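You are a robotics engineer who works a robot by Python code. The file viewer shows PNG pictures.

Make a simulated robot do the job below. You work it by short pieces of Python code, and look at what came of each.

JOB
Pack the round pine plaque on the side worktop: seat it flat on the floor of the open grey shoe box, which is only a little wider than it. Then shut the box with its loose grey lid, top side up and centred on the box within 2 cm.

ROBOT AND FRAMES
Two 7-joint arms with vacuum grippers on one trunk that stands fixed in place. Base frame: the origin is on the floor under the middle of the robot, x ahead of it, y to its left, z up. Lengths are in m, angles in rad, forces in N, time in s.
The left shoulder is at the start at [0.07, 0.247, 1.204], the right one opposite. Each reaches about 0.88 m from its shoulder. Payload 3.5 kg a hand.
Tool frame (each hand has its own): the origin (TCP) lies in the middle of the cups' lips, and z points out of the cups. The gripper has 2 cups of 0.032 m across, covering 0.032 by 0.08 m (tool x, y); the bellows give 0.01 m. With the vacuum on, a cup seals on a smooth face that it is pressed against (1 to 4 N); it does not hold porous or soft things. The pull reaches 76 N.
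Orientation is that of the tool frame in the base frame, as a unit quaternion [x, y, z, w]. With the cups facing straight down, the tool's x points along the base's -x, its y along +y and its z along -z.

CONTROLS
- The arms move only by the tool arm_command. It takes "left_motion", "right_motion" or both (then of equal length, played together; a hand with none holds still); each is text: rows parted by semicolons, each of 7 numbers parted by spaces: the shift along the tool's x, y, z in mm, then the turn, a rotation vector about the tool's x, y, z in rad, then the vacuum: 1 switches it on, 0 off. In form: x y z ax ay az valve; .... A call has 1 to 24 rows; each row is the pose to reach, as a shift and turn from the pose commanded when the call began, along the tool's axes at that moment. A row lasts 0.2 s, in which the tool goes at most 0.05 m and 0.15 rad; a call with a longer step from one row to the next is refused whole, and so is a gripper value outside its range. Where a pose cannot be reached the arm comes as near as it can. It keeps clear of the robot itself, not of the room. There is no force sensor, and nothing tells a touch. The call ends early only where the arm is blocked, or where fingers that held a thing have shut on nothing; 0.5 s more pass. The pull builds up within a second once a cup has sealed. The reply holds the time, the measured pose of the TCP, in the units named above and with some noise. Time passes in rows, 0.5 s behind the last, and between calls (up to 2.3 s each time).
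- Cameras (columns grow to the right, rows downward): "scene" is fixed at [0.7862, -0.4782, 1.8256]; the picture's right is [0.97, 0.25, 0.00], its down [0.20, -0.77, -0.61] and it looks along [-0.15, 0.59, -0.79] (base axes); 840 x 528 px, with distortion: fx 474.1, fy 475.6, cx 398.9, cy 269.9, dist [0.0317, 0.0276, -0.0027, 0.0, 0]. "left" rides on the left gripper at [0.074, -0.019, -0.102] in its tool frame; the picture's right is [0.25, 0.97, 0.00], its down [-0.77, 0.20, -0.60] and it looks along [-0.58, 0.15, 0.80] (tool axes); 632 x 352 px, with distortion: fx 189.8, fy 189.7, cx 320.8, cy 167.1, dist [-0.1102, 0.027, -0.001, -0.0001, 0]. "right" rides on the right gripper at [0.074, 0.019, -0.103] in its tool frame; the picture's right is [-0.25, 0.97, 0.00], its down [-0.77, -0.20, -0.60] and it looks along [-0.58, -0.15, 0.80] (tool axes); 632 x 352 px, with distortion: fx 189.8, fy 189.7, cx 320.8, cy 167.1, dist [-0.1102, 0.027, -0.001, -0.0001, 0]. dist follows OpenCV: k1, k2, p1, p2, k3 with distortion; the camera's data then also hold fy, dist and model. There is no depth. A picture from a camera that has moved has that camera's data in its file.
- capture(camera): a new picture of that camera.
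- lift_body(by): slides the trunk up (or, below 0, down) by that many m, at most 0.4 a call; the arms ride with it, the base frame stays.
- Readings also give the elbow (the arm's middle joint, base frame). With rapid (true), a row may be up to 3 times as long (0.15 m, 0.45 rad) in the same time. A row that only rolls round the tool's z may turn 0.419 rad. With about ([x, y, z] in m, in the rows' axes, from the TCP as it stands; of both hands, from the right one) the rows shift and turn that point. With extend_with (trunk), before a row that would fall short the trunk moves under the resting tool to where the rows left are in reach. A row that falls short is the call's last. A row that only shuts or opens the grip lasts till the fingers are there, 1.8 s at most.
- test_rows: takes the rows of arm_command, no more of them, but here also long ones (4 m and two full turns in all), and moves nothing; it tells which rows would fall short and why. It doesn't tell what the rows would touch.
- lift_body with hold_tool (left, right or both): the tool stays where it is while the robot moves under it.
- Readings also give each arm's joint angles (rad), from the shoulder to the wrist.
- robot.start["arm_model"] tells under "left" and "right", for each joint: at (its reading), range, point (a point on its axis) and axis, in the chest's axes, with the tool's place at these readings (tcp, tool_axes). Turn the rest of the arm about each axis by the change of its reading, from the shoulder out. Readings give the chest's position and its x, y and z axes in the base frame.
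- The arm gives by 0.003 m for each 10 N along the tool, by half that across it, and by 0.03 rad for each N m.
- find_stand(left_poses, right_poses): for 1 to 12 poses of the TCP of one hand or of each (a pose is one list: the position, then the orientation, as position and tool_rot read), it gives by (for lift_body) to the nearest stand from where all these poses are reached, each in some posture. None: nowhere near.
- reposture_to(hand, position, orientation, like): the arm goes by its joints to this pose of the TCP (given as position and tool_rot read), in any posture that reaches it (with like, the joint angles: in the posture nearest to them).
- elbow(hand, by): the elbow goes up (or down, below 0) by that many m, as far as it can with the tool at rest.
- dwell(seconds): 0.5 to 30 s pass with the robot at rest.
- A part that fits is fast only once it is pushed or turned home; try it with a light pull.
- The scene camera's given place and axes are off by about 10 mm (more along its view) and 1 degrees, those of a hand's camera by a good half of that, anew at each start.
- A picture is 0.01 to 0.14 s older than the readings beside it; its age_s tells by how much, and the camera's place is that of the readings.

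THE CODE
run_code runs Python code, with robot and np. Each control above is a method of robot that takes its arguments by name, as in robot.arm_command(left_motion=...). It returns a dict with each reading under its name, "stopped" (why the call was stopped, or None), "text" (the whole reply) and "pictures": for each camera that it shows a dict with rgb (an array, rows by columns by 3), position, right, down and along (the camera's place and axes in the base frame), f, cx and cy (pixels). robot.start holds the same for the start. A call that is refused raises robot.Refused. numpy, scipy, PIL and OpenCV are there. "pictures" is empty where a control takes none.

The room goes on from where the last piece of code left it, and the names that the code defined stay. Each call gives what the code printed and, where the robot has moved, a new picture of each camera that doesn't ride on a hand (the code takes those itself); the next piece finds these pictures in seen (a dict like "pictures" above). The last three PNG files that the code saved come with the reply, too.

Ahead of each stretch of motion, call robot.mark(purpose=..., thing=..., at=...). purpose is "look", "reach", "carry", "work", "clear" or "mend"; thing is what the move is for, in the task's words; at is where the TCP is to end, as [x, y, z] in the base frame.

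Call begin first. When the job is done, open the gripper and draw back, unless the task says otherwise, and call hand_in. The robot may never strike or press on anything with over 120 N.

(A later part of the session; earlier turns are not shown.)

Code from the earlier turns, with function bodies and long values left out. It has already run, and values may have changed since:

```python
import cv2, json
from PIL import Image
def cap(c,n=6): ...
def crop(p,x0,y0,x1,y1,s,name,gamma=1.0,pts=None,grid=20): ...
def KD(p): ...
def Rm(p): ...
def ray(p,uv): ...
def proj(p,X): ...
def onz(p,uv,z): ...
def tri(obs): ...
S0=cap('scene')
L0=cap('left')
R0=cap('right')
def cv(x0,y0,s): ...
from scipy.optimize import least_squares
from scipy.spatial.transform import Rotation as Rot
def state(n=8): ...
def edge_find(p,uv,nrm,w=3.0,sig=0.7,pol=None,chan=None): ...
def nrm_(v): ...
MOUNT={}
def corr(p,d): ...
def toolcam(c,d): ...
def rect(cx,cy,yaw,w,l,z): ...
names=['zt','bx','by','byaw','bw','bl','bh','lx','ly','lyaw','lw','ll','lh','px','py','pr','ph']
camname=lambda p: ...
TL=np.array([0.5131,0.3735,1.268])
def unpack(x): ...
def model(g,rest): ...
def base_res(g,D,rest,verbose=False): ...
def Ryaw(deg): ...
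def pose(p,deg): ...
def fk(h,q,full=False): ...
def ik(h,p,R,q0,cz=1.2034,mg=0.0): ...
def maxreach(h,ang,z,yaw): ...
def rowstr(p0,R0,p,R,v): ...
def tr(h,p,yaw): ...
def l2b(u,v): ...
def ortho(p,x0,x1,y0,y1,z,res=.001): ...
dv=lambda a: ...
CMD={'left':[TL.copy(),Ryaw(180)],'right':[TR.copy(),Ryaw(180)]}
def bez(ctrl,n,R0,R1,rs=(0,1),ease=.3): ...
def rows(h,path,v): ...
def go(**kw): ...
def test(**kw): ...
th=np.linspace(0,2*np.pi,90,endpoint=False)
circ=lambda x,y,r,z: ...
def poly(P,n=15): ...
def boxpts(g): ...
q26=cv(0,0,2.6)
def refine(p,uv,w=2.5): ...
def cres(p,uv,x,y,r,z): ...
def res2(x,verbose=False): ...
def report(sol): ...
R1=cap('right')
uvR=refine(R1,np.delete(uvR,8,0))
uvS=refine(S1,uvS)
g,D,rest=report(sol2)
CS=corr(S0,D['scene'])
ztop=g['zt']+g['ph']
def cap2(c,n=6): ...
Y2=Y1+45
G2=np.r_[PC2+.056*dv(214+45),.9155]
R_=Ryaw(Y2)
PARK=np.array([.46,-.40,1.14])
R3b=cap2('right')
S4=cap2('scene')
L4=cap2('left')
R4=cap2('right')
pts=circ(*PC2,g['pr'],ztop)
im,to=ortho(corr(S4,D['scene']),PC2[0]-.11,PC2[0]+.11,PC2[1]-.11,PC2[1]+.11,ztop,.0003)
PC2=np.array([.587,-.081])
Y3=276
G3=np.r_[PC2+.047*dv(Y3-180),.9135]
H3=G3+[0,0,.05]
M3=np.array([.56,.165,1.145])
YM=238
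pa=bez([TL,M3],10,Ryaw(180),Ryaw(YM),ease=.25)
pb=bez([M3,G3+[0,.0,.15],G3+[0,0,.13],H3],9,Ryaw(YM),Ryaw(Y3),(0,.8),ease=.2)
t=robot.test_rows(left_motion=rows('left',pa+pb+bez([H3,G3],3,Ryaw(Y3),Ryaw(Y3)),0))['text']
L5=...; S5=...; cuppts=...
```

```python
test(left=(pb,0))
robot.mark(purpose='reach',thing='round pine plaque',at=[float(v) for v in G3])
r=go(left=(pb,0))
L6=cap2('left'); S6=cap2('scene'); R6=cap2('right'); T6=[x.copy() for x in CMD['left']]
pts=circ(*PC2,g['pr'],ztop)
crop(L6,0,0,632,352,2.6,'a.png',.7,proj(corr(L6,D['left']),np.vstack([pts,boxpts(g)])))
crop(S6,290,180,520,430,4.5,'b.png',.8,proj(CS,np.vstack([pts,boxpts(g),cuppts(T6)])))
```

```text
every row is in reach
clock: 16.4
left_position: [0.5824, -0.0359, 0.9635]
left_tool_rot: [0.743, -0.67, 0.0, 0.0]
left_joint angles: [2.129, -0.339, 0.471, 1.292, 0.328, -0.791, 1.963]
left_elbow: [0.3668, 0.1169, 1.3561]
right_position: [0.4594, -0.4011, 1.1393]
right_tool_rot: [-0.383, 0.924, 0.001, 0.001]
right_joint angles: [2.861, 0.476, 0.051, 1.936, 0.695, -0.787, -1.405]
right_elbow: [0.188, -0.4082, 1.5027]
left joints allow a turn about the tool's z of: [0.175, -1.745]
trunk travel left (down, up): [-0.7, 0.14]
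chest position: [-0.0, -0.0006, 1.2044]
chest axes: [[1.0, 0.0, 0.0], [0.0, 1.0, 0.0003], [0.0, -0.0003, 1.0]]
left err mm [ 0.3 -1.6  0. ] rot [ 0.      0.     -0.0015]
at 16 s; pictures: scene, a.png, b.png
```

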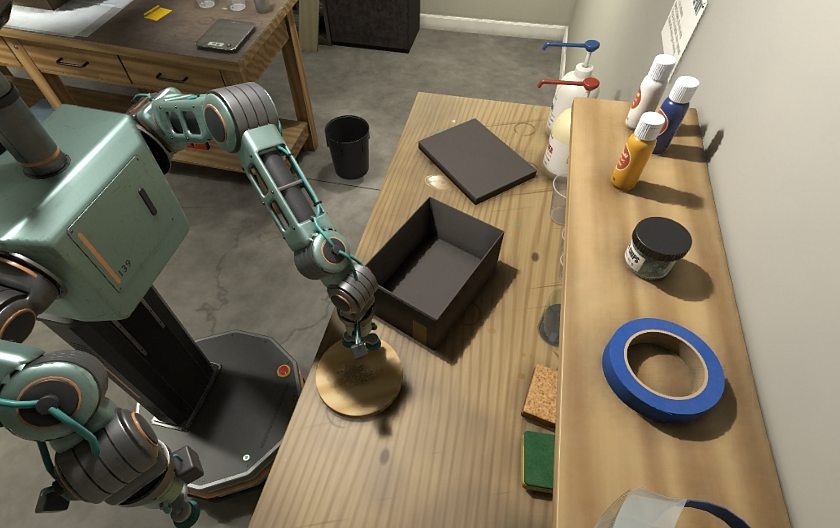

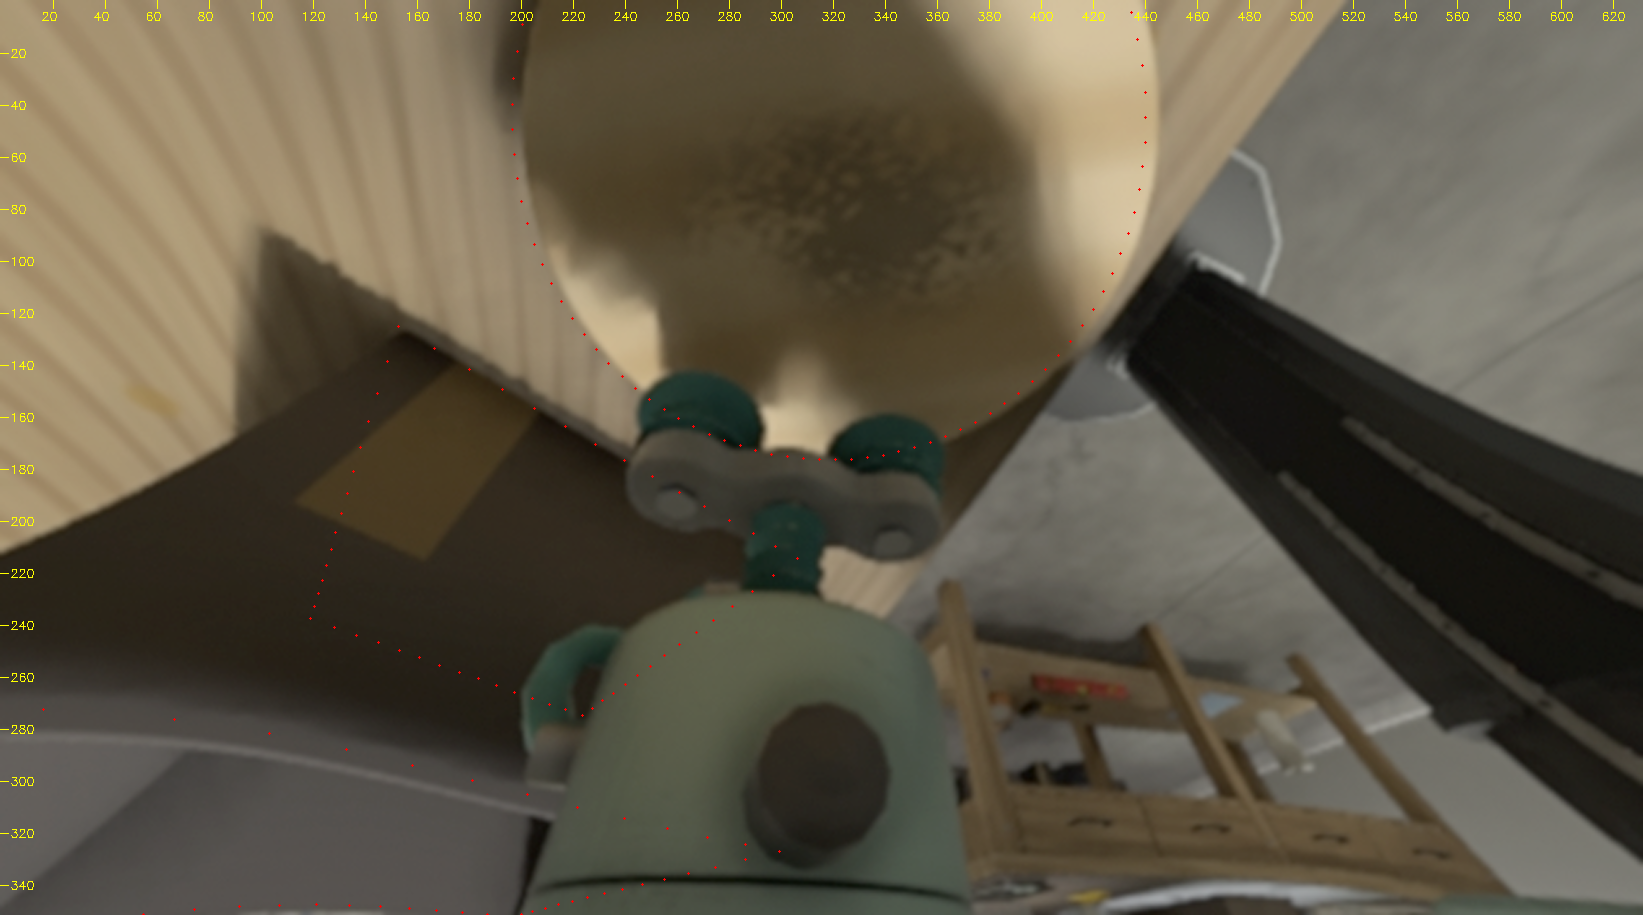

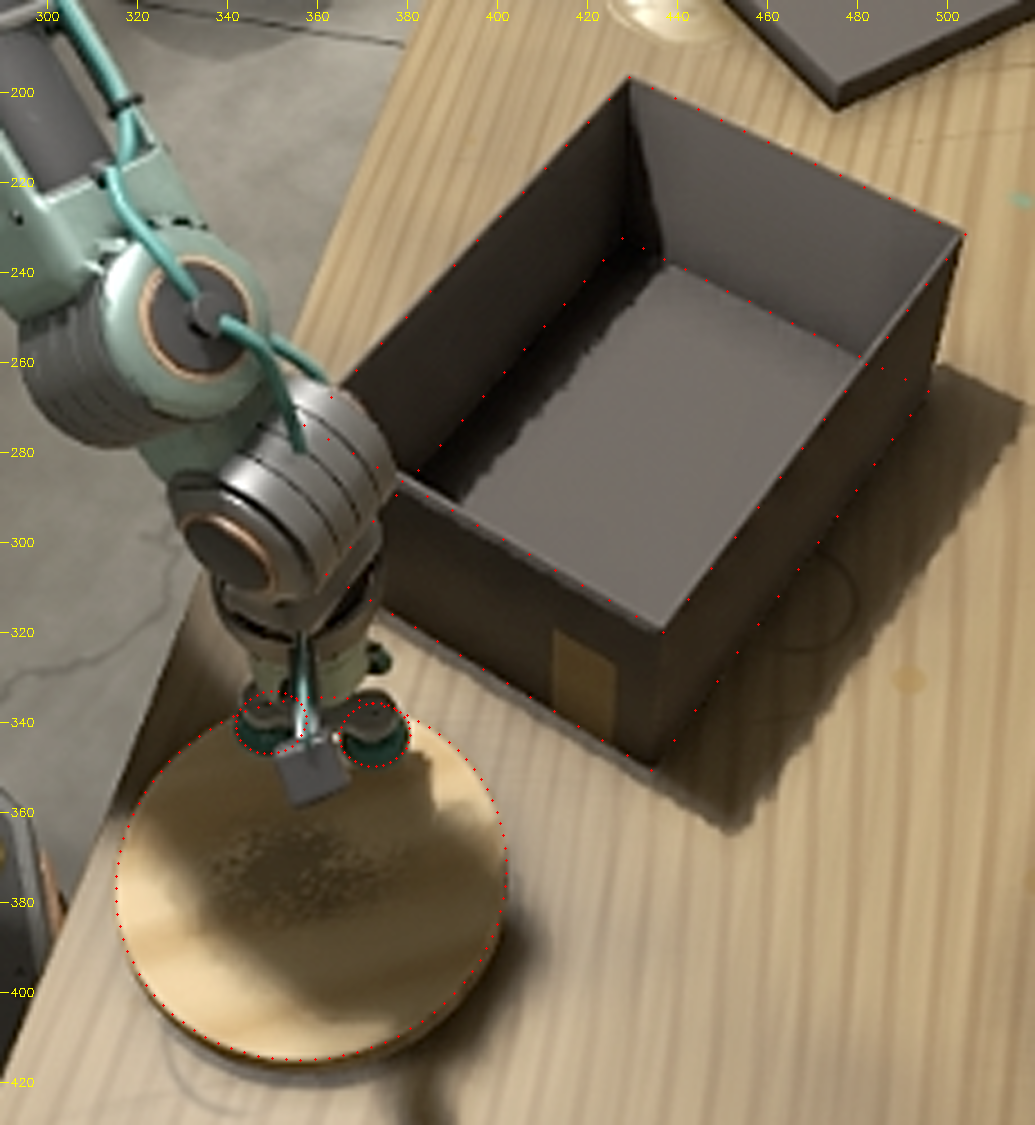

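```python
R_=Ryaw(Y3)
pa=[(G3+[0,0,z],R_) for z in(.036,.017,.006,0,0,0)]
robot.mark(purpose='reach',thing='round pine plaque',at=[float(v) for v in G3])
r=go(left=(pa,[0,0,1,1,1,1]))
L7=cap2('left'); S7=cap2('scene'); R7=cap2('right'); T7=[x.copy() for x in CMD['left']]
crop(L7,0,0,632,352,2.6,'a.png',.7,proj(corr(L7,D['left']),np.vstack([pts,boxpts(g)])))
crop(S7,300,300,420,430,8,'b.png',.7,proj(CS,np.vstack([pts])))
crop(R7,350,150,510,310,7,'c.png',.7,proj(corr(R7,D['right']),np.vstack([pts,cuppts([np.array(r['left_position']),R_])])))
```

```text
clock: 17.9
left_position: [0.5831, -0.0345, 0.919]
left_tool_rot: [0.743, -0.67, 0.0, 0.0]
left_joint angles: [2.03, -0.353, 0.438, 1.255, 0.33, -0.731, 1.953]
left_elbow: [0.3772, 0.1119, 1.3253]
right_position: [0.4572, -0.4016, 1.1401]
right_tool_rot: [-0.383, 0.924, 0.001, 0.001]
right_joint angles: [2.861, 0.476, 0.051, 1.936, 0.695, -0.787, -1.405]
right_elbow: [0.188, -0.4082, 1.5027]
left joints allow a turn about the tool's z of: [0.175, -1.745]
trunk travel left (down, up): [-0.7, 0.14]
chest position: [-0.0006, 0.0002, 1.2047]
chest axes: [[1.0, 0.0001, 0.0009], [-0.0001, 1.0, 0.0], [-0.0009, 0.0, 1.0]]
left err mm [ 1.  -0.2  5.5] rot [ 0.      0.     -0.0015]
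at 18 s; pictures: scene, a.png, b.png, c.png
```

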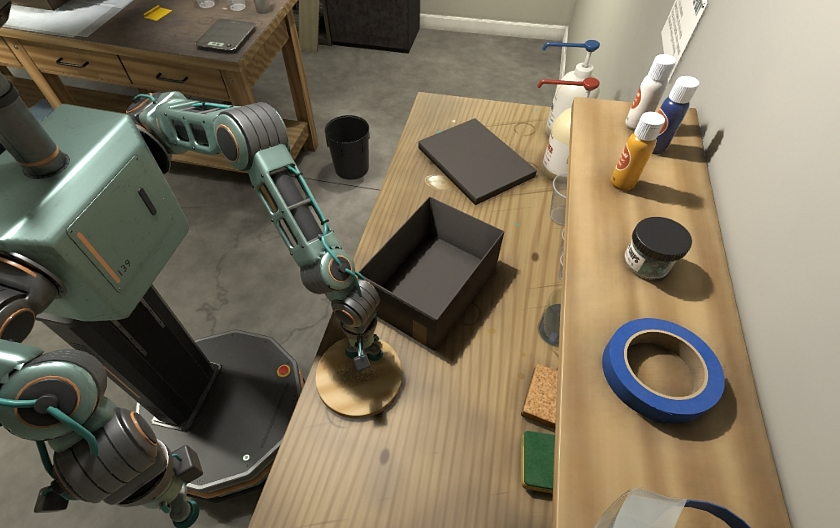

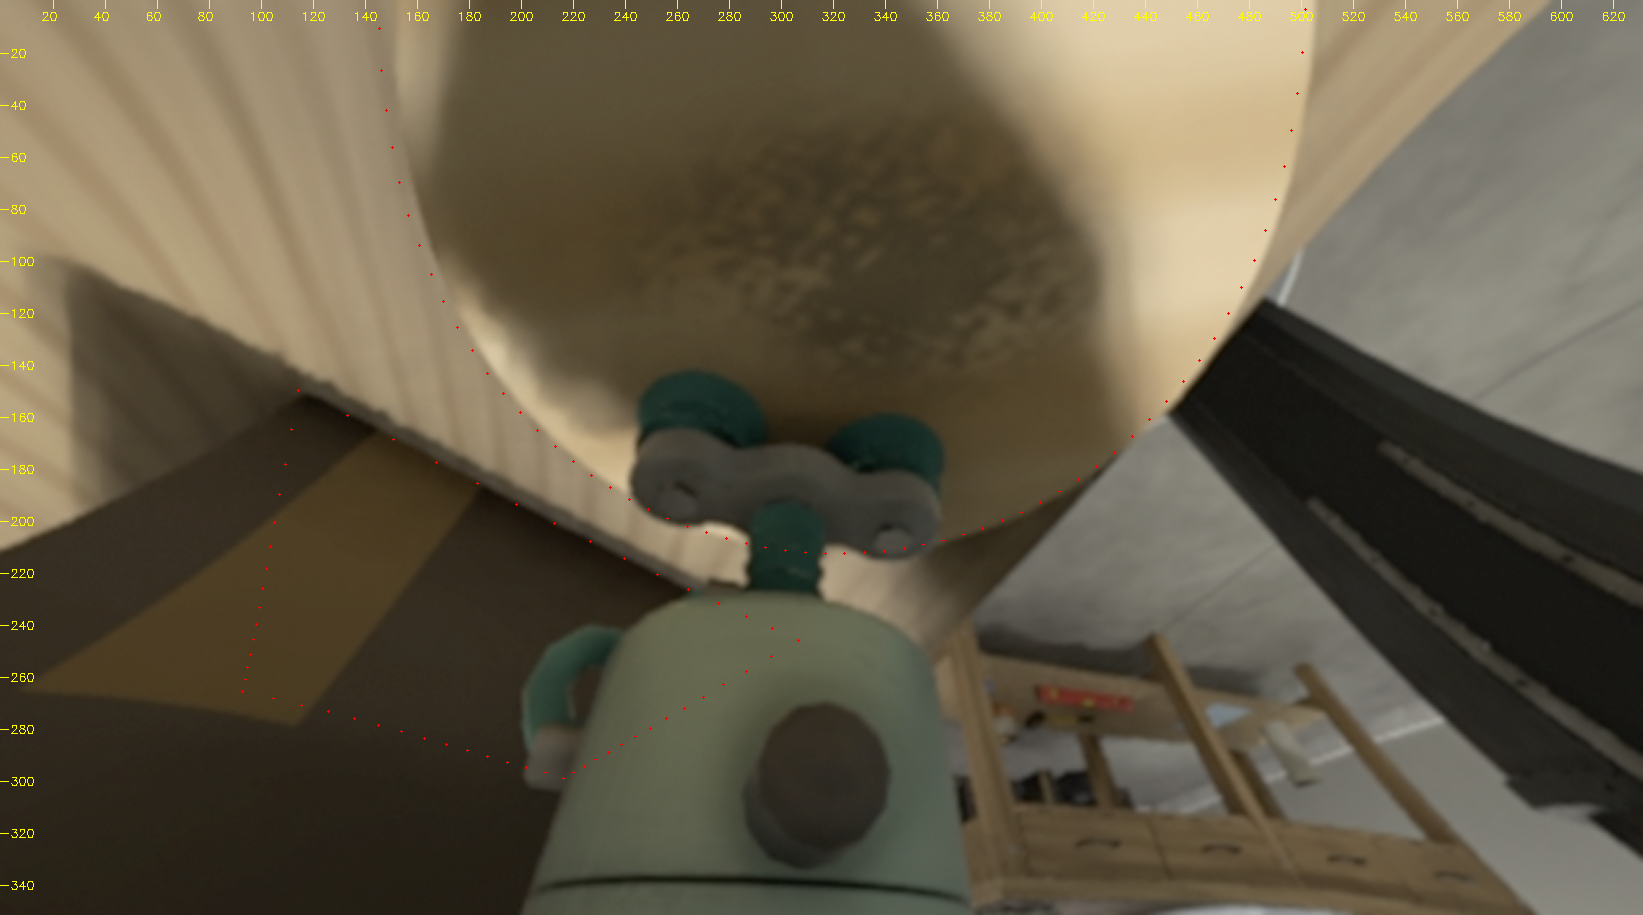

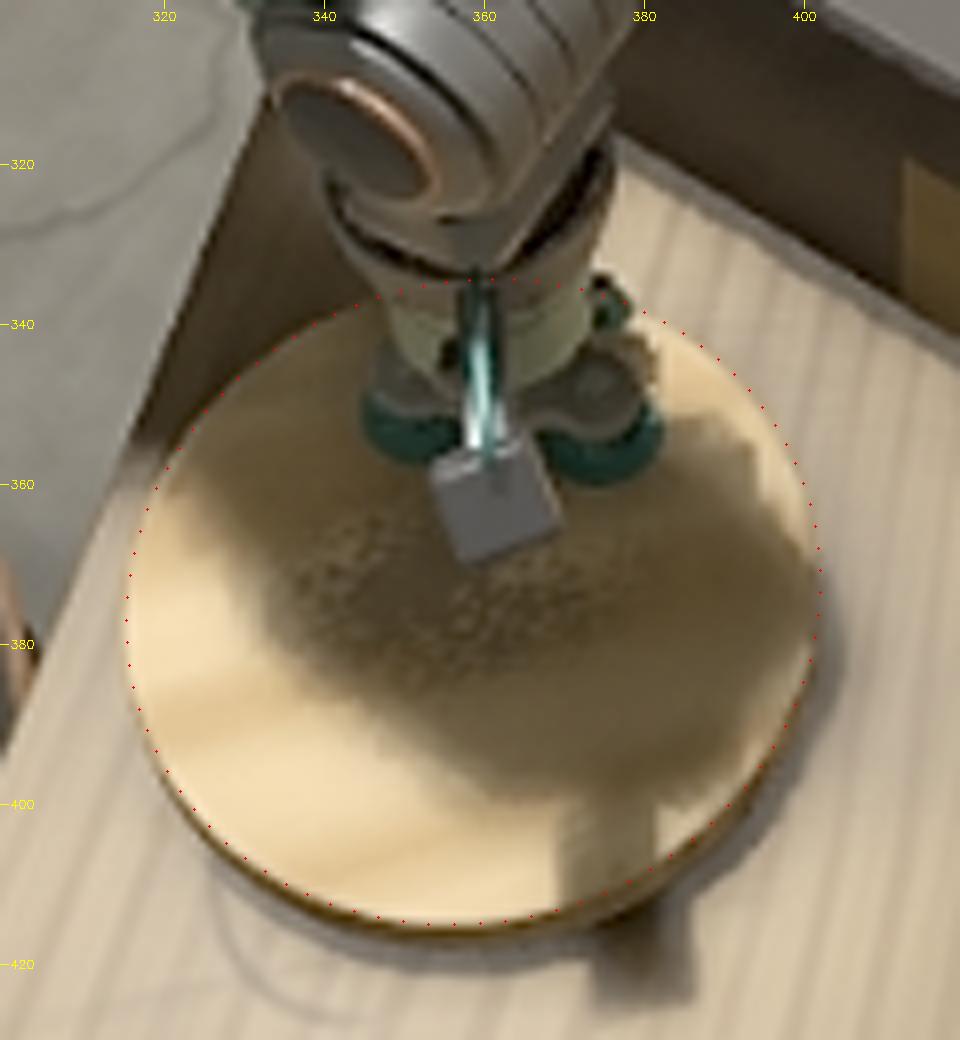

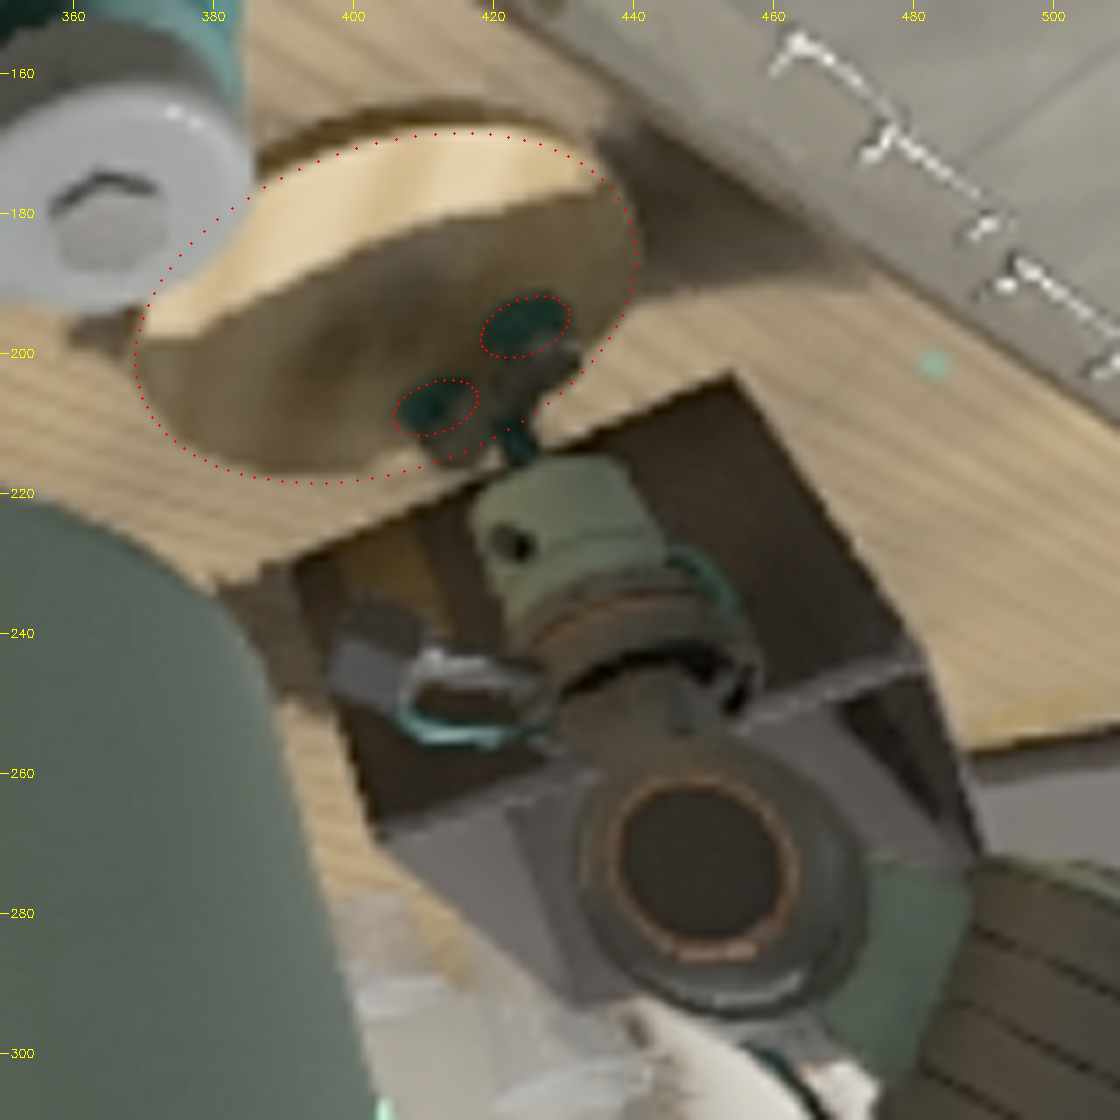

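```python
def lin(p):
    q=dict(p); q['rgb']=(p['rgb']/255.)**2.2*255; return q
V={'S4':('scene',S4),'S5':('scene',S5),'S7':('scene',S7),'L0':('left',L0),'L4':('left',L4),'L5':('left',L5),'L6':('left',L6),'L7':('left',L7),'R0':('right',R0),'R1':('right',R1),'R4':('right',R4),'R3b':('right',R3b)}
PAR={k:np.array([v]) for k,v in g.items()}
PAR.update({'D'+c:D[c].copy() for c in D}); PAR['rest']=rest.copy(); PAR['p2']=PC2.copy(); PAR['wt']=np.array([.003])
for k,(c,p) in V.items():
    if c!='scene': PAR['v'+k]=np.zeros(6)
def G(P): return {k:float(P[k][0]) for k in names}
def cam(P,k):
    c,p=V[k]; return corr(p,P['D'+c]+P.get('v'+k,0))
def corners(P):
    g=G(P); M=model(g,P['rest']); t=P['wt'][0]
    for k,a,b in zip('ABCD',rect(g['bx'],g['by'],g['byaw'],g['bw']-2*t,g['bl']-2*t,g['zt']+g['bh']),rect(g['bx'],g['by'],g['byaw'],g['bw']-2*t,g['bl']-2*t,g['zt']+t)): M[k+'i']=a; M[k+'f']=b
    return M
def seg(a,b): return lambda P,M,t: M[a]+np.outer(t,M[b]-M[a])
def arc(key): return lambda P,M,t: np.c_[P[key][0]+P['pr']*np.cos(np.radians(t)),P[key][1]+P['pr']*np.sin(np.radians(t)),0*t+P['zt']+P['ph']]
ls=np.linspace
SPEC=[]
def add(v,f,t,pol=None,nm=''): SPEC.append((v,f,np.array(t,float),pol,nm))
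def sg(v,a,b,t0=.08,t1=.92,n=6): add(v,seg(a,b),ls(t0,t1,n),None,a+b)
for a,b in[('At','Dt'),('Dt','Ct'),('At','Ab'),('Et','Ft'),('Ft','Gt'),('Hb','Gb'),('Ht','Gt'),('Ht','Et'),('Hb','Eb')]: sg('S4',a,b)
sg('S4','Ct','Cb',.1,.7,4)
add('S4',arc('p2'),ls(0,345,24),None,'plq')
for a,b,t0,t1 in[('At','Bt',.08,.7),('At','Ab',.1,.9),('Ab','Db',.08,.8),('Bt','Ct',.08,.55),('Et','Ft',.1,.9),('Ft','Gt',.08,.6),('Eb','Hb',.05,.6)]: sg('L0',a,b,t0,t1)
for a,b,t0,t1 in[('Bt','Ct',.05,.95),('Ct','Dt',.08,.7),('Ai','Di',.03,.3),('At','Dt',.03,.2),('Bt','At',.03,.25)]: sg('L5',a,b,t0,t1)
for a,b,t0,t1 in[('Bt','Ct',.1,.9),('Ct','Dt',.08,.85),('Ab','Db',.05,.8),('Db','Dt',.1,.8)]: sg('R0',a,b,t0,t1)
for a,b,t0,t1 in[('Bb','Bt',.1,.95),('Bb','Ab',.05,.7)]: sg('R1',a,b,t0,t1)
for a,b,t0,t1 in[('Ab','At',.1,.9),('Bt','Ct',.1,.6),('Bb','Bt',.65,.95)]: sg('R4',a,b,t0,t1)
add('R4',arc('p2'),np.r_[ls(0,280,15)],None,'plq')
add('L4',arc('p2'),np.r_[ls(-60,40,6),ls(130,170,3)],None,'plq')
add('L6',arc('p2'),np.r_[ls(5,55,7),ls(140,195,7)],None,'plq')
add('L7',arc('p2'),np.r_[ls(12,65,8),ls(130,185,8)],None,'plq')
add('R3b',arc('p2'),np.r_[ls(-40,30,6),ls(140,260,8)],None,'plq')
sg('L6','Bb','Bt',.55,.9); sg('L7','Bb','Bt',.55,.66,3)
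def extract(P,w=2.5,wd={}):
    E=[]; M=corners(P); LI={}
    for v,f,t,pol,nm in SPEC:
        if v not in LI: LI[v]=lin(V[v][1])
        c=cam(P,v); uv=proj(c,f(P,M,t)); tg=proj(c,f(P,M,t+1e-3))-uv; n=np.c_[tg[:,1],-tg[:,0]]; n/=np.linalg.norm(n,axis=1,keepdims=True)
        e,st=edge_find(LI[v],uv,n,wd.get(v,w),pol=pol); H,W=c['rgb'].shape[:2]
        ok=(st>1.0)&(e[:,0]>3)&(e[:,0]<W-4)&(e[:,1]>3)&(e[:,1]<H-4)
        if ok.any(): E.append((v,f,t[ok],e[ok],n[ok],nm))
    return E
def toolof(P,k):
    c,p=V[k]; q=corr(p,P['v'+k]); Rc,pos=MOUNT[c]; R=Rm(q)@Rc.T; return q['position']-R@pos,R
EXTRA=[]
s8=cv(320,150,8)
EXTRA.append(lambda P,C:np.concatenate([(proj(C['S4'],toolof(P,'L5')[0]+toolof(P,'L5')[1]@[0,s*.024,-.0005])[0]-uv)/.4 for s,uv in((-1,s8(487,519)),(1,s8(358,420)))]))
EXTRA.append(lambda P,C:np.concatenate([cres(C['R1'],uvR,*P['rest'][10:12],P['pr'][0],(P['zt']+P['ph'])[0])/.0007,cres(C['S4'],uvS,*P['rest'][10:12],P['pr'][0],(P['zt']+P['ph'])[0])/.001]))
EXTRA.append(lambda P,C:np.concatenate([(proj(C[v],corners(P)[k])[0]-uv)/.7 for v,k,uv in(('L5','w1',q26(800,405)),('L5','g1',q26(911,185)),('R4','g1',q26(1257,524)))]))
def allres(P,E,verbose=False):
    M=corners(P); C={k:cam(P,k) for k in V}; r=[]
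    for v,f,t,e,n,nm in E:
        d=((proj(C[v],f(P,M,t))-e)*n).sum(1); r.append(d/.4)
        if verbose: print(v,nm,d.round(1))
    r.append(base_res(G(P),{c:P['D'+c] for c in D},P['rest'])*.6)
    for k in V:
        if 'v'+k in P: r.append(P['v'+k]/np.array([.0007]*3+[.003]*3))
    for f in EXTRA:
        r.append(f(P,C))
        if verbose: print('x',r[-1].round(1))
    r.append((P['wt']-.003)/.001)
    return np.concatenate(r)
def solve(P,E):
    ks=list(P); ix=np.cumsum([0]+[len(P[k]) for k in ks])
    un=lambda x:{k:x[ix[i]:ix[i+1]] for i,k in enumerate(ks)}
    s=least_squares(lambda x:allres(un(x),E),np.concatenate([P[k] for k in ks]),x_scale=.003,loss='soft_l1',f_scale=1.2,max_nfev=15)
    return un(s.x),un(np.sqrt(np.diag(np.linalg.pinv(s.jac.T@s.jac))))
E=extract(PAR,2.5,{'L6':6,'L7':8,'R1':4,'R3b':4}); PAR,SD=solve(PAR,E)
E=extract(PAR,2.0); PAR,SD=solve(PAR,E); allres(PAR,E,True)
for k in PAR:
    if k!='rest': print(k,PAR[k].round(4),SD[k].round(4) if len(SD[k])<3 else '')
t,R=toolof(PAR,'L7'); print(t,Rot.from_matrix(R@Ryaw(Y3).T).as_rotvec(),R.T@(np.r_[PAR['p2'],PAR['zt']+PAR['ph']]-t))
```

```text
code22:69: RuntimeWarning: invalid value encountered in sqrt
  return un(s.x),un(np.sqrt(np.diag(np.linalg.pinv(s.jac.T@s.jac))))
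S4 AtDt [-0.1 -0.2 -0.2 -0.2  0.2  0.5]
S4 DtCt [-0.6 -0.4  0.8  0.1 -0.  -0.1]
S4 AtAb [-0.1 -0.   0.1 -0.  -0.  -0.1]
S4 EtFt [-0.1 -0.  -0.  -0.  -0.  -0.1]
S4 FtGt [ 0.1  0.1  0.  -0.1  0.   0.1]
S4 HbGb [-0.2 -0.1 -0.2 -0.  -0.   1.2]
S4 HtGt [-0. -0. -0. -0. -0. -0.]
S4 HtEt [ 0.1  0.1 -0.1 -0.1 -0.2 -0.2]
S4 HbEb [ 0.2  0.3  0.1  0.2 -0.7  0.1]
S4 CtCb [0.1 0.2 0.3 0.1]
S4 plq [ 0.  -0.1 -0.1 -0.2 -0.  -0.  -0.1  0.1 -0.2 -0.1 -0.  -0.  -0.1 -0.1
 -0.1 -0.4 -0.1  0.   0.  -0.2 -0.1 -0.1  0.  -0.1]
L0 AtBt [ 0.2 -0.1 -0.2 -0.2 -0.6  1.2]
L0 AtAb [ 0.  -0.2  0.2 -0.2 -0.1  0.2]
L0 AbDb [ 0.1  0.   0.1  0.1 -0.1 -0.4]
L0 BtCt [ 0.5 -0.  -0.1 -0.  -0.1 -0.1]
L0 EtFt [-0.4  0.  -0.2  0.4  0.1  0.1]
L0 FtGt [-0.  -0.2  0.1  0.1 -0.1 -0.4]
L0 EbHb [-0.3  0.1  1.   0.1 -0.   0.2]
L5 BtCt [-0.3 -0.2 -0.2  0.1  0.9 -0.1]
L5 CtDt [-0.2  0.3 -0.2  0.1  0.2 -0.2]
L5 AiDi [ 0.1 -0.3]
L5 AtDt [ 0.7  1.1 -0. ]
L5 BtAt [ 0.4 -0.2 -0.4  0.  -0.2  0.3]
R0 BtCt [ 0.2  0.5 -0.4  0.   0.3 -0.3]
R0 CtDt [-0.2  0.2 -0.   0.2  0.  -0.1]
R0 AbDb [ 0.2 -0.5  0.2 -0.3 -0.1 -0.4]
R0 DbDt [-0.3 -0.1 -0.  -0.1  0.7  1.2]
R1 BbAb [-0.2 -0.3 -0.4  0.2 -0.   0.2]
R4 AbAt [-0.3 -0.5 -0.4 -0.4 -0.4 -0.3]
R4 BtCt [ 0.3  0.3 -0.   0.1 -0.  -0. ]
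R4 BbBt [0.7 0.5 0.4 0.3 0.1 0.1]
R4 plq [-0.  -0.1 -0.2 -0.2 -0.2 -0.2 -0.2  0.1 -0.1  0.1  0.1 -0.  -0.1 -1.3
 -1.5]
L4 plq [ 0.   0.1 -0.2  0.2 -0.1  0.1  0.1 -0.1]
L6 plq [-0.   0.2  0.5 -0.2 -0.  -0.1 -0.1  0.  -0.2 -0.3 -0.1  1.2  0.2  0. ]
L7 plq [-0.1  0.1 -0.1 -0.   0.1  0.1  0.3 -1.6  0.6 -0.3 -0.1 -0.4  2.   0.4
 -0.1 -0.2]
R3b plq [-0.8 -0.1 -0.1  0.1  0.7 -0.1 -0.   0.2 -0.1 -0.4  0.1 -0.1  1.1]
L6 BbBt [ 0.  -0.1 -0.  -0. ]
x [-0.2 -0.6 -0.4 -0.3]
x [-0.3 -0.2 -0.5  0.5 -0.2  0.   0.7 -0.1  0.6  0.8  0.1  0.4 -0.2  0.1
  0.4  1.2  2.4  1.4  0.4  0.5]
x [ 0.1 -0.1 -0.5  0.2  0.2 -0.6]
zt [0.899] [0.0012]
bx [0.6847] [0.0007]
by [0.1768] [0.0008]
byaw [-0.3758] [0.0028]
bw [0.1985] [0.0005]
bl [0.2792] [0.0009]
bh [0.1305] [0.0008]
lx [0.719] [0.0017]
ly [0.6457] [0.0017]
lyaw [0.7831] [0.0036]
lw [0.2103] [0.0011]
ll [0.2889] [0.001]
lh [0.0256] [0.0007]
px [0.7702] [0.001]
py [-0.1687] [0.001]
pr [0.0889] [0.0002]
ph [0.019] [0.0011]
Dscene [ 0.0006 -0.0011  0.0058 -0.0048 -0.0105  0.0183] 
Dleft [ 0.0093 -0.0033  0.0009 -0.003   0.0088 -0.0005] 
Dright [ 0.0014  0.0029  0.0072 -0.0108 -0.0028 -0.0024] 
p2 [ 0.5851 -0.0822] [0.0005 0.0006]
wt [0.0005] [0.0004]
vL0 [-0.      0.0001  0.0001 -0.0008 -0.0009  0.0003] 
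vL4 [-0.0001  0.0001  0.     -0.0009  0.0001 -0.0014] 
vL5 [ 0.0007  0.0001  0.      0.0028  0.0008 -0.0001] 
vL6 [-0.0006 -0.0008  0.0005 -0.0009 -0.0044  0.0019] 
vL7 [-0.0002  0.     -0.0003  0.0004 -0.0008 -0.0004] 
vR0 [ 0.0001 -0.0002  0.0002 -0.0008 -0.0002 -0.0007] 
vR1 [-0.0003 -0.0007 -0.0002  0.0024  0.0004  0.0037] 
vR4 [ 0.0001  0.0003  0.0005 -0.0028  0.     -0.0006] 
vR3b [ 0.0003  0.0004 -0.001   0.0016  0.0011 -0.    ] 
[ 0.58251735 -0.03504634  0.91832053] [ 0.00049553 -0.00059746 -0.0030979 ] [0.04716535 0.0021942  0.00024804]
at 18 s; pictures: none, as the robot has not moved
```

```python
def boxortho(c,g,z,m=.03,res=.0004):
    us=np.arange(-g['bw']/2-m,g['bw']/2+m,res); vs=np.arange(g['bl']/2+m,-g['bl']/2-m,-res); U,W=np.meshgrid(us,vs); a=g['byaw']
    X=g['bx']+U*np.cos(a)-W*np.sin(a); Y=g['by']+U*np.sin(a)+W*np.cos(a)
    uv=proj(c,np.c_[X.ravel(),Y.ravel(),np.full(X.size,z)]).reshape(*X.shape,2).astype(np.float32)
    im=cv2.remap(c['rgb'],uv[...,0],uv[...,1],cv2.INTER_CUBIC); im=np.ascontiguousarray((np.clip(im/200.,0,1)**.8*255).astype(np.uint8))
    for u,v,_ in poly(rect(0,0,0,g['bw'],g['bl'],0),20): cv2.circle(im,(int(round((u-us[0])/res)),int(round((vs[0]-v)/res))),1,(255,0,0),-1)
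    return im
SPEC[:]=[s for s in SPEC if not (s[0]=='L5' and s[4] in('AiDi','AtDt'))]
add('L5',seg('Ai','Di'),ls(.03,.12,5),None,'AiDi'); add('L5',seg('At','Dt'),ls(.03,.09,4),None,'AtDt')
# polarity: normal direction test
M=corners(PAR); c=cam(PAR,'L5'); tg=np.diff(proj(c,[M['At'],M['Dt']]),axis=0)[0]; sgn=np.sign(tg[1])
SPEC[-2]=SPEC[-2][:3]+(sgn,'AiDi'); SPEC[-1]=SPEC[-1][:3]+(-sgn,'AtDt')
PAR['wt']=np.array([.004])
E=extract(PAR,2.0,{'L5':3}); PAR,SD=solve(PAR,E)
M=corners(PAR)
for v,f,t,e,n,nm in E:
    if v=='L5': print(nm,((proj(cam(PAR,v),f(PAR,M,t))-e)*n).sum(1).round(1))
g=G(PAR); print({k:round(v,4) for k,v in g.items()},PAR['wt'],PAR['p2'],PAR['Dleft'].round(4),PAR['vL5'].round(4))
t,R=toolof(PAR,'L7'); OFF=R.T@(np.r_[PAR['p2'],PAR['zt']+PAR['ph']]-t); print(OFF)
Image.fromarray(np.hstack([boxortho(cam(PAR,k),g,g['zt']+g['bh']) for k in('L5','S4')])).save('a.png')
Image.fromarray(np.hstack([boxortho(cam(PAR,k),g,g['zt']+g['bh']) for k in('R0','L0')])).save('b.png')
```

```text
BtCt [ 0.1  0.  -0.1  0.2  1.1 -0.1]
CtDt [-0.3  0.3 -0.2  0.   0.1 -0.2]
BtAt [ 0.5 -0.2 -0.4  0.  -0.3  2.4]
AiDi [ 0.1  0.1 -0.1]
AtDt [-0.2 -0.1 -0.1 -0.3]
{'zt': 0.8989, 'bx': 0.6846, 'by': 0.1775, 'byaw': -0.3769, 'bw': 0.1992, 'bl': 0.2786, 'bh': 0.13, 'lx': 0.7188, 'ly': 0.6462, 'lyaw': 0.7827, 'lw': 0.2102, 'll': 0.2892, 'lh': 0.0257, 'px': 0.7701, 'py': -0.1681, 'pr': 0.0889, 'ph': 0.0186} [0.00362596] [ 0.58514402 -0.08168011] [ 0.0086 -0.0036  0.0016 -0.0035  0.0108 -0.0004] [-0.0005 -0.0004  0.0002  0.0015  0.0024 -0.0007]
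[0.04651082 0.00185045 0.00112167]
at 18 s; pictures: a.png, b.png
```

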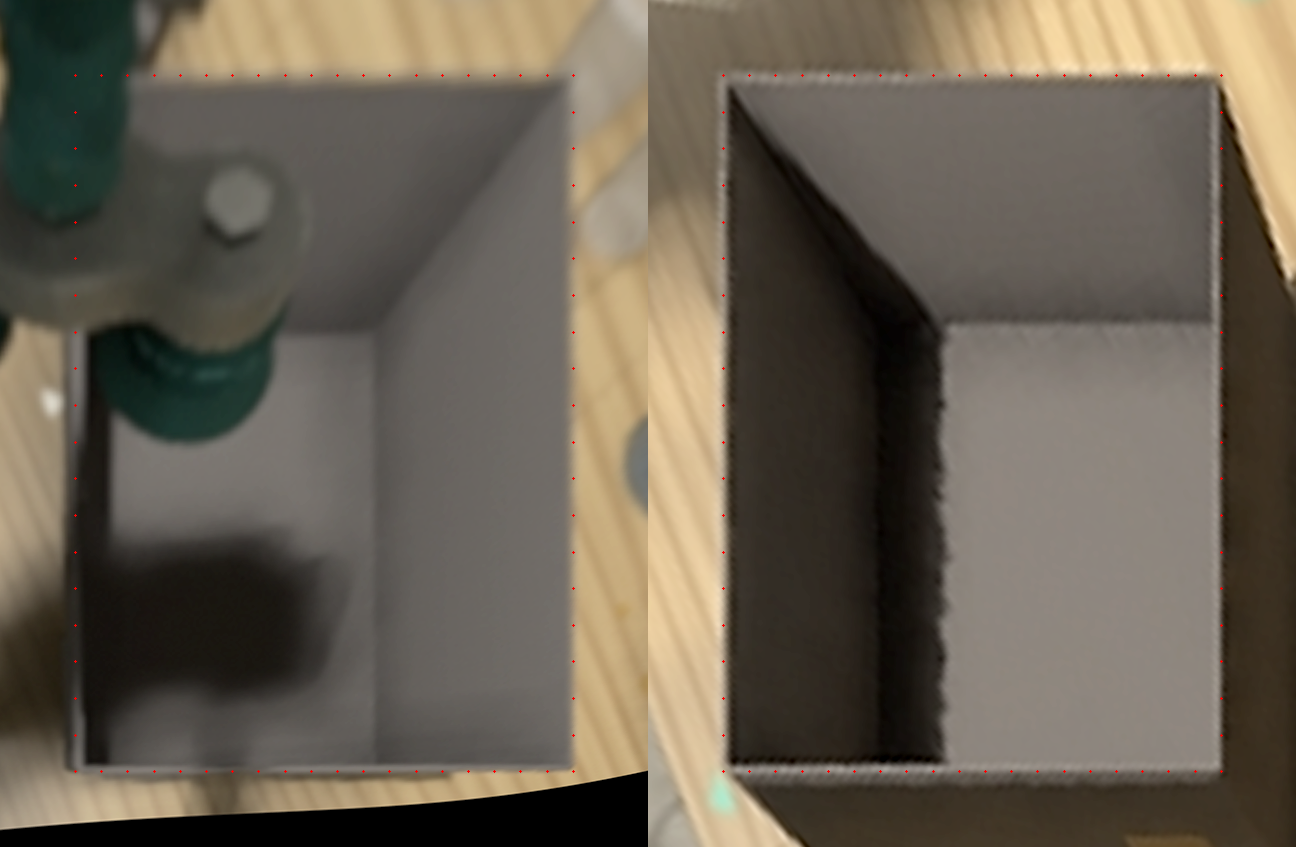

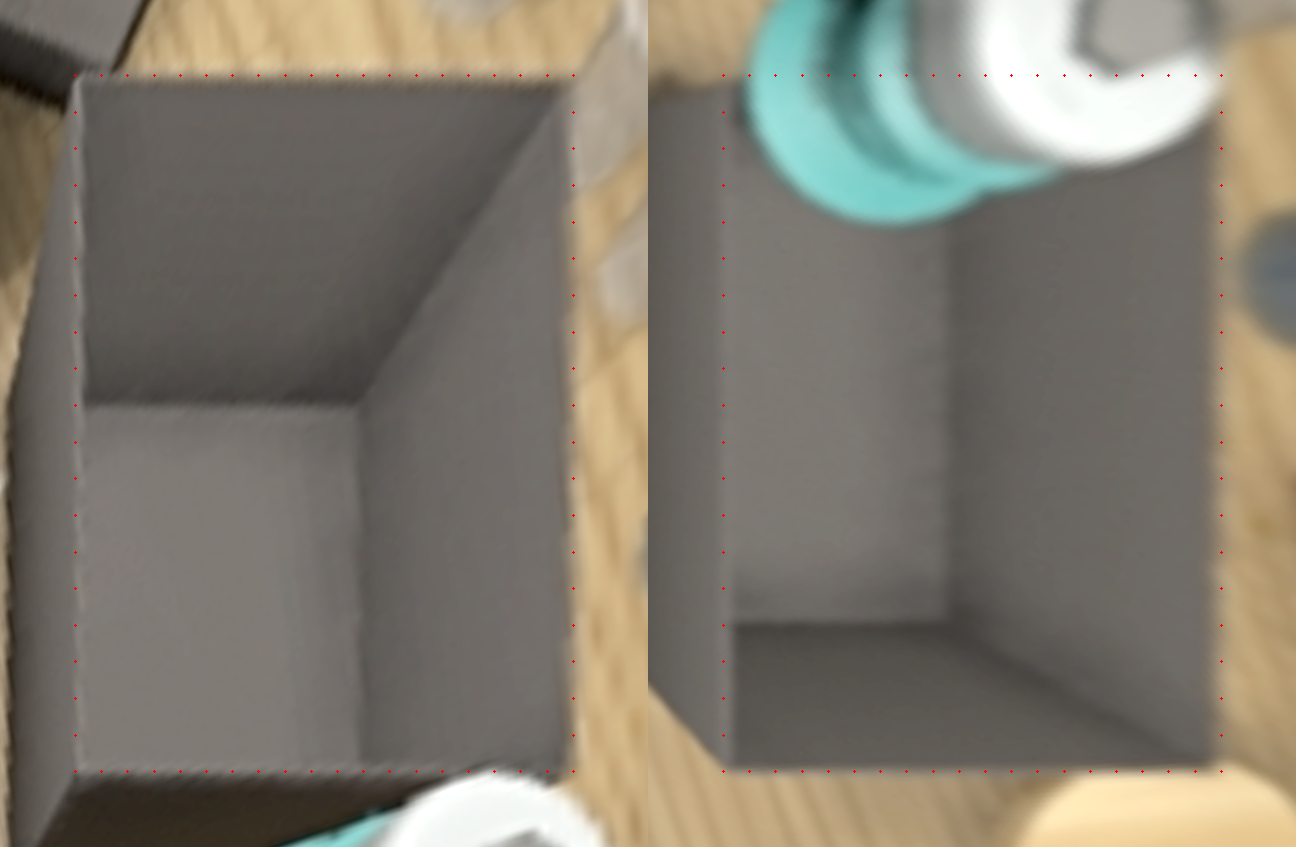

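```python
byaw=np.degrees(g['byaw']); BC=np.array([g['bx'],g['by']]); eu=dv(byaw); ev=dv(byaw+90); zr=g['zt']+g['bh']
Y4=byaw+270; R4_=Ryaw(Y4)
tgt=BC-.012*ev
H4=np.r_[tgt-(R4_@OFF)[:2],1.068]
pa=bez([G3,G3+[0,0,.13],G3+[-.003,.005,.2],G3+[0,.02,.2],H4+[-.02,-.04,.035],H4],14,Ryaw(Y3),R4_,(.15,.95),ease=.22)
for p,R in pa:
    c=p+R@OFF; print(p.round(3),'gap to wall',round(-(c[:2]-BC)@ev-g['bl']/2-g['pr'],3),'over rim',round(p[2]-.019-zr,3))
test(left=(pa+bez([H4,H4-[0,0,.15]],7,R4_,R4_),1))
```

```text
[ 0.582 -0.034  0.921] gap to wall 0.049 over rim -0.126
[ 0.582 -0.034  0.941] gap to wall 0.048 over rim -0.107
[ 0.582 -0.034  0.973] gap to wall 0.048 over rim -0.075
[ 0.582 -0.032  1.011] gap to wall 0.047 over rim -0.037
[ 0.584 -0.025  1.049] gap to wall 0.041 over rim 0.001
[ 0.591 -0.007  1.081] gap to wall 0.023 over rim 0.033
[0.605 0.025 1.097] gap to wall -0.012 over rim 0.049
[0.622 0.059 1.1  ] gap to wall -0.049 over rim 0.053
[0.64  0.093 1.099] gap to wall -0.087 over rim 0.051
[0.657 0.127 1.095] gap to wall -0.125 over rim 0.047
[0.674 0.161 1.088] gap to wall -0.162 over rim 0.04
[0.688 0.187 1.08 ] gap to wall -0.192 over rim 0.032
[0.696 0.203 1.072] gap to wall -0.21 over rim 0.024
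[0.699 0.209 1.068] gap to wall -0.216 over rim 0.02
every row is in reach
at 18 s; pictures: scene
```

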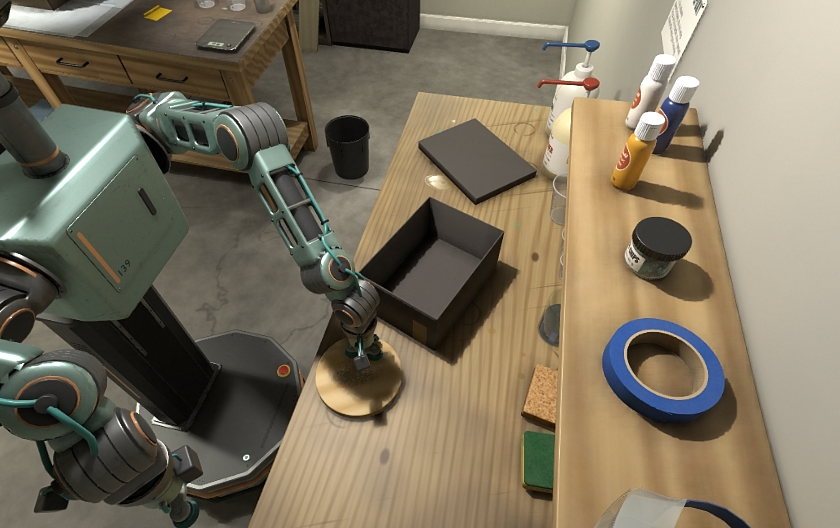

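```python
robot.mark(purpose='carry',thing='round pine plaque',at=[float(H4[0]),float(H4[1]),.921])
r=go(left=(pa,1))
L8=cap2('left'); S8=cap2('scene'); R8=cap2('right')
V['L8']=('left',L8); PAR['vL8']=np.zeros(6)
t,R=toolof(PAR,'L8'); c=t+R@OFF; print(t,Rot.from_matrix(R@R4_.T).as_rotvec(),'plaque in box frame',(c[:2]-BC)@eu,(c[:2]-BC)@ev,c[2])
pts=np.vstack([circ(c[0],c[1],g['pr'],c[2]),poly(rect(g['bx'],g['by'],g['byaw'],g['bw'],g['bl'],zr),25)])
CS=corr(S0,PAR['Dscene'])
crop(L8,0,0,632,352,2.6,'a.png',.7,proj(cam(PAR,'L8'),pts))
crop(S8,340,170,520,350,6,'b.png',.7,proj(CS,pts))
crop(R8,370,210,520,330,7,'c.png',.7,proj(corr(R8,PAR['Dright']+PAR['vR4']),pts))
```

```text
clock: 21.2
left_position: [0.6992, 0.2096, 1.0689]
left_tool_rot: [-0.563, 0.827, 0.003, 0.0]
left_joint angles: [2.149, -0.042, 0.072, 1.019, 0.094, -1.129, 1.185]
left_elbow: [0.3875, 0.2281, 1.3719]
right_position: [0.4589, -0.4009, 1.1399]
right_tool_rot: [-0.383, 0.924, 0.001, 0.001]
right_joint angles: [2.861, 0.476, 0.051, 1.936, 0.695, -0.787, -1.405]
right_elbow: [0.188, -0.4082, 1.5027]
left joints allow a turn about the tool's z of: [5.411, -2.967]
trunk travel left (down, up): [-0.7, 0.14]
chest position: [0.0018, 0.0008, 1.2034]
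chest axes: [[1.0, 0.0, -0.0001], [0.0, 1.0, 0.0003], [0.0001, -0.0003, 1.0]]
left err mm [0.2 0.7 0.9] rot [0.005  0.0034 0.0015]
[0.69925743 0.20856497 1.06881414] [0.00439337 0.00231538 0.00217401] plaque in box frame 0.00047358864779192074 -0.012212824875731831 1.0675487130452366
at 21 s; pictures: scene, a.png, b.png, c.png
```

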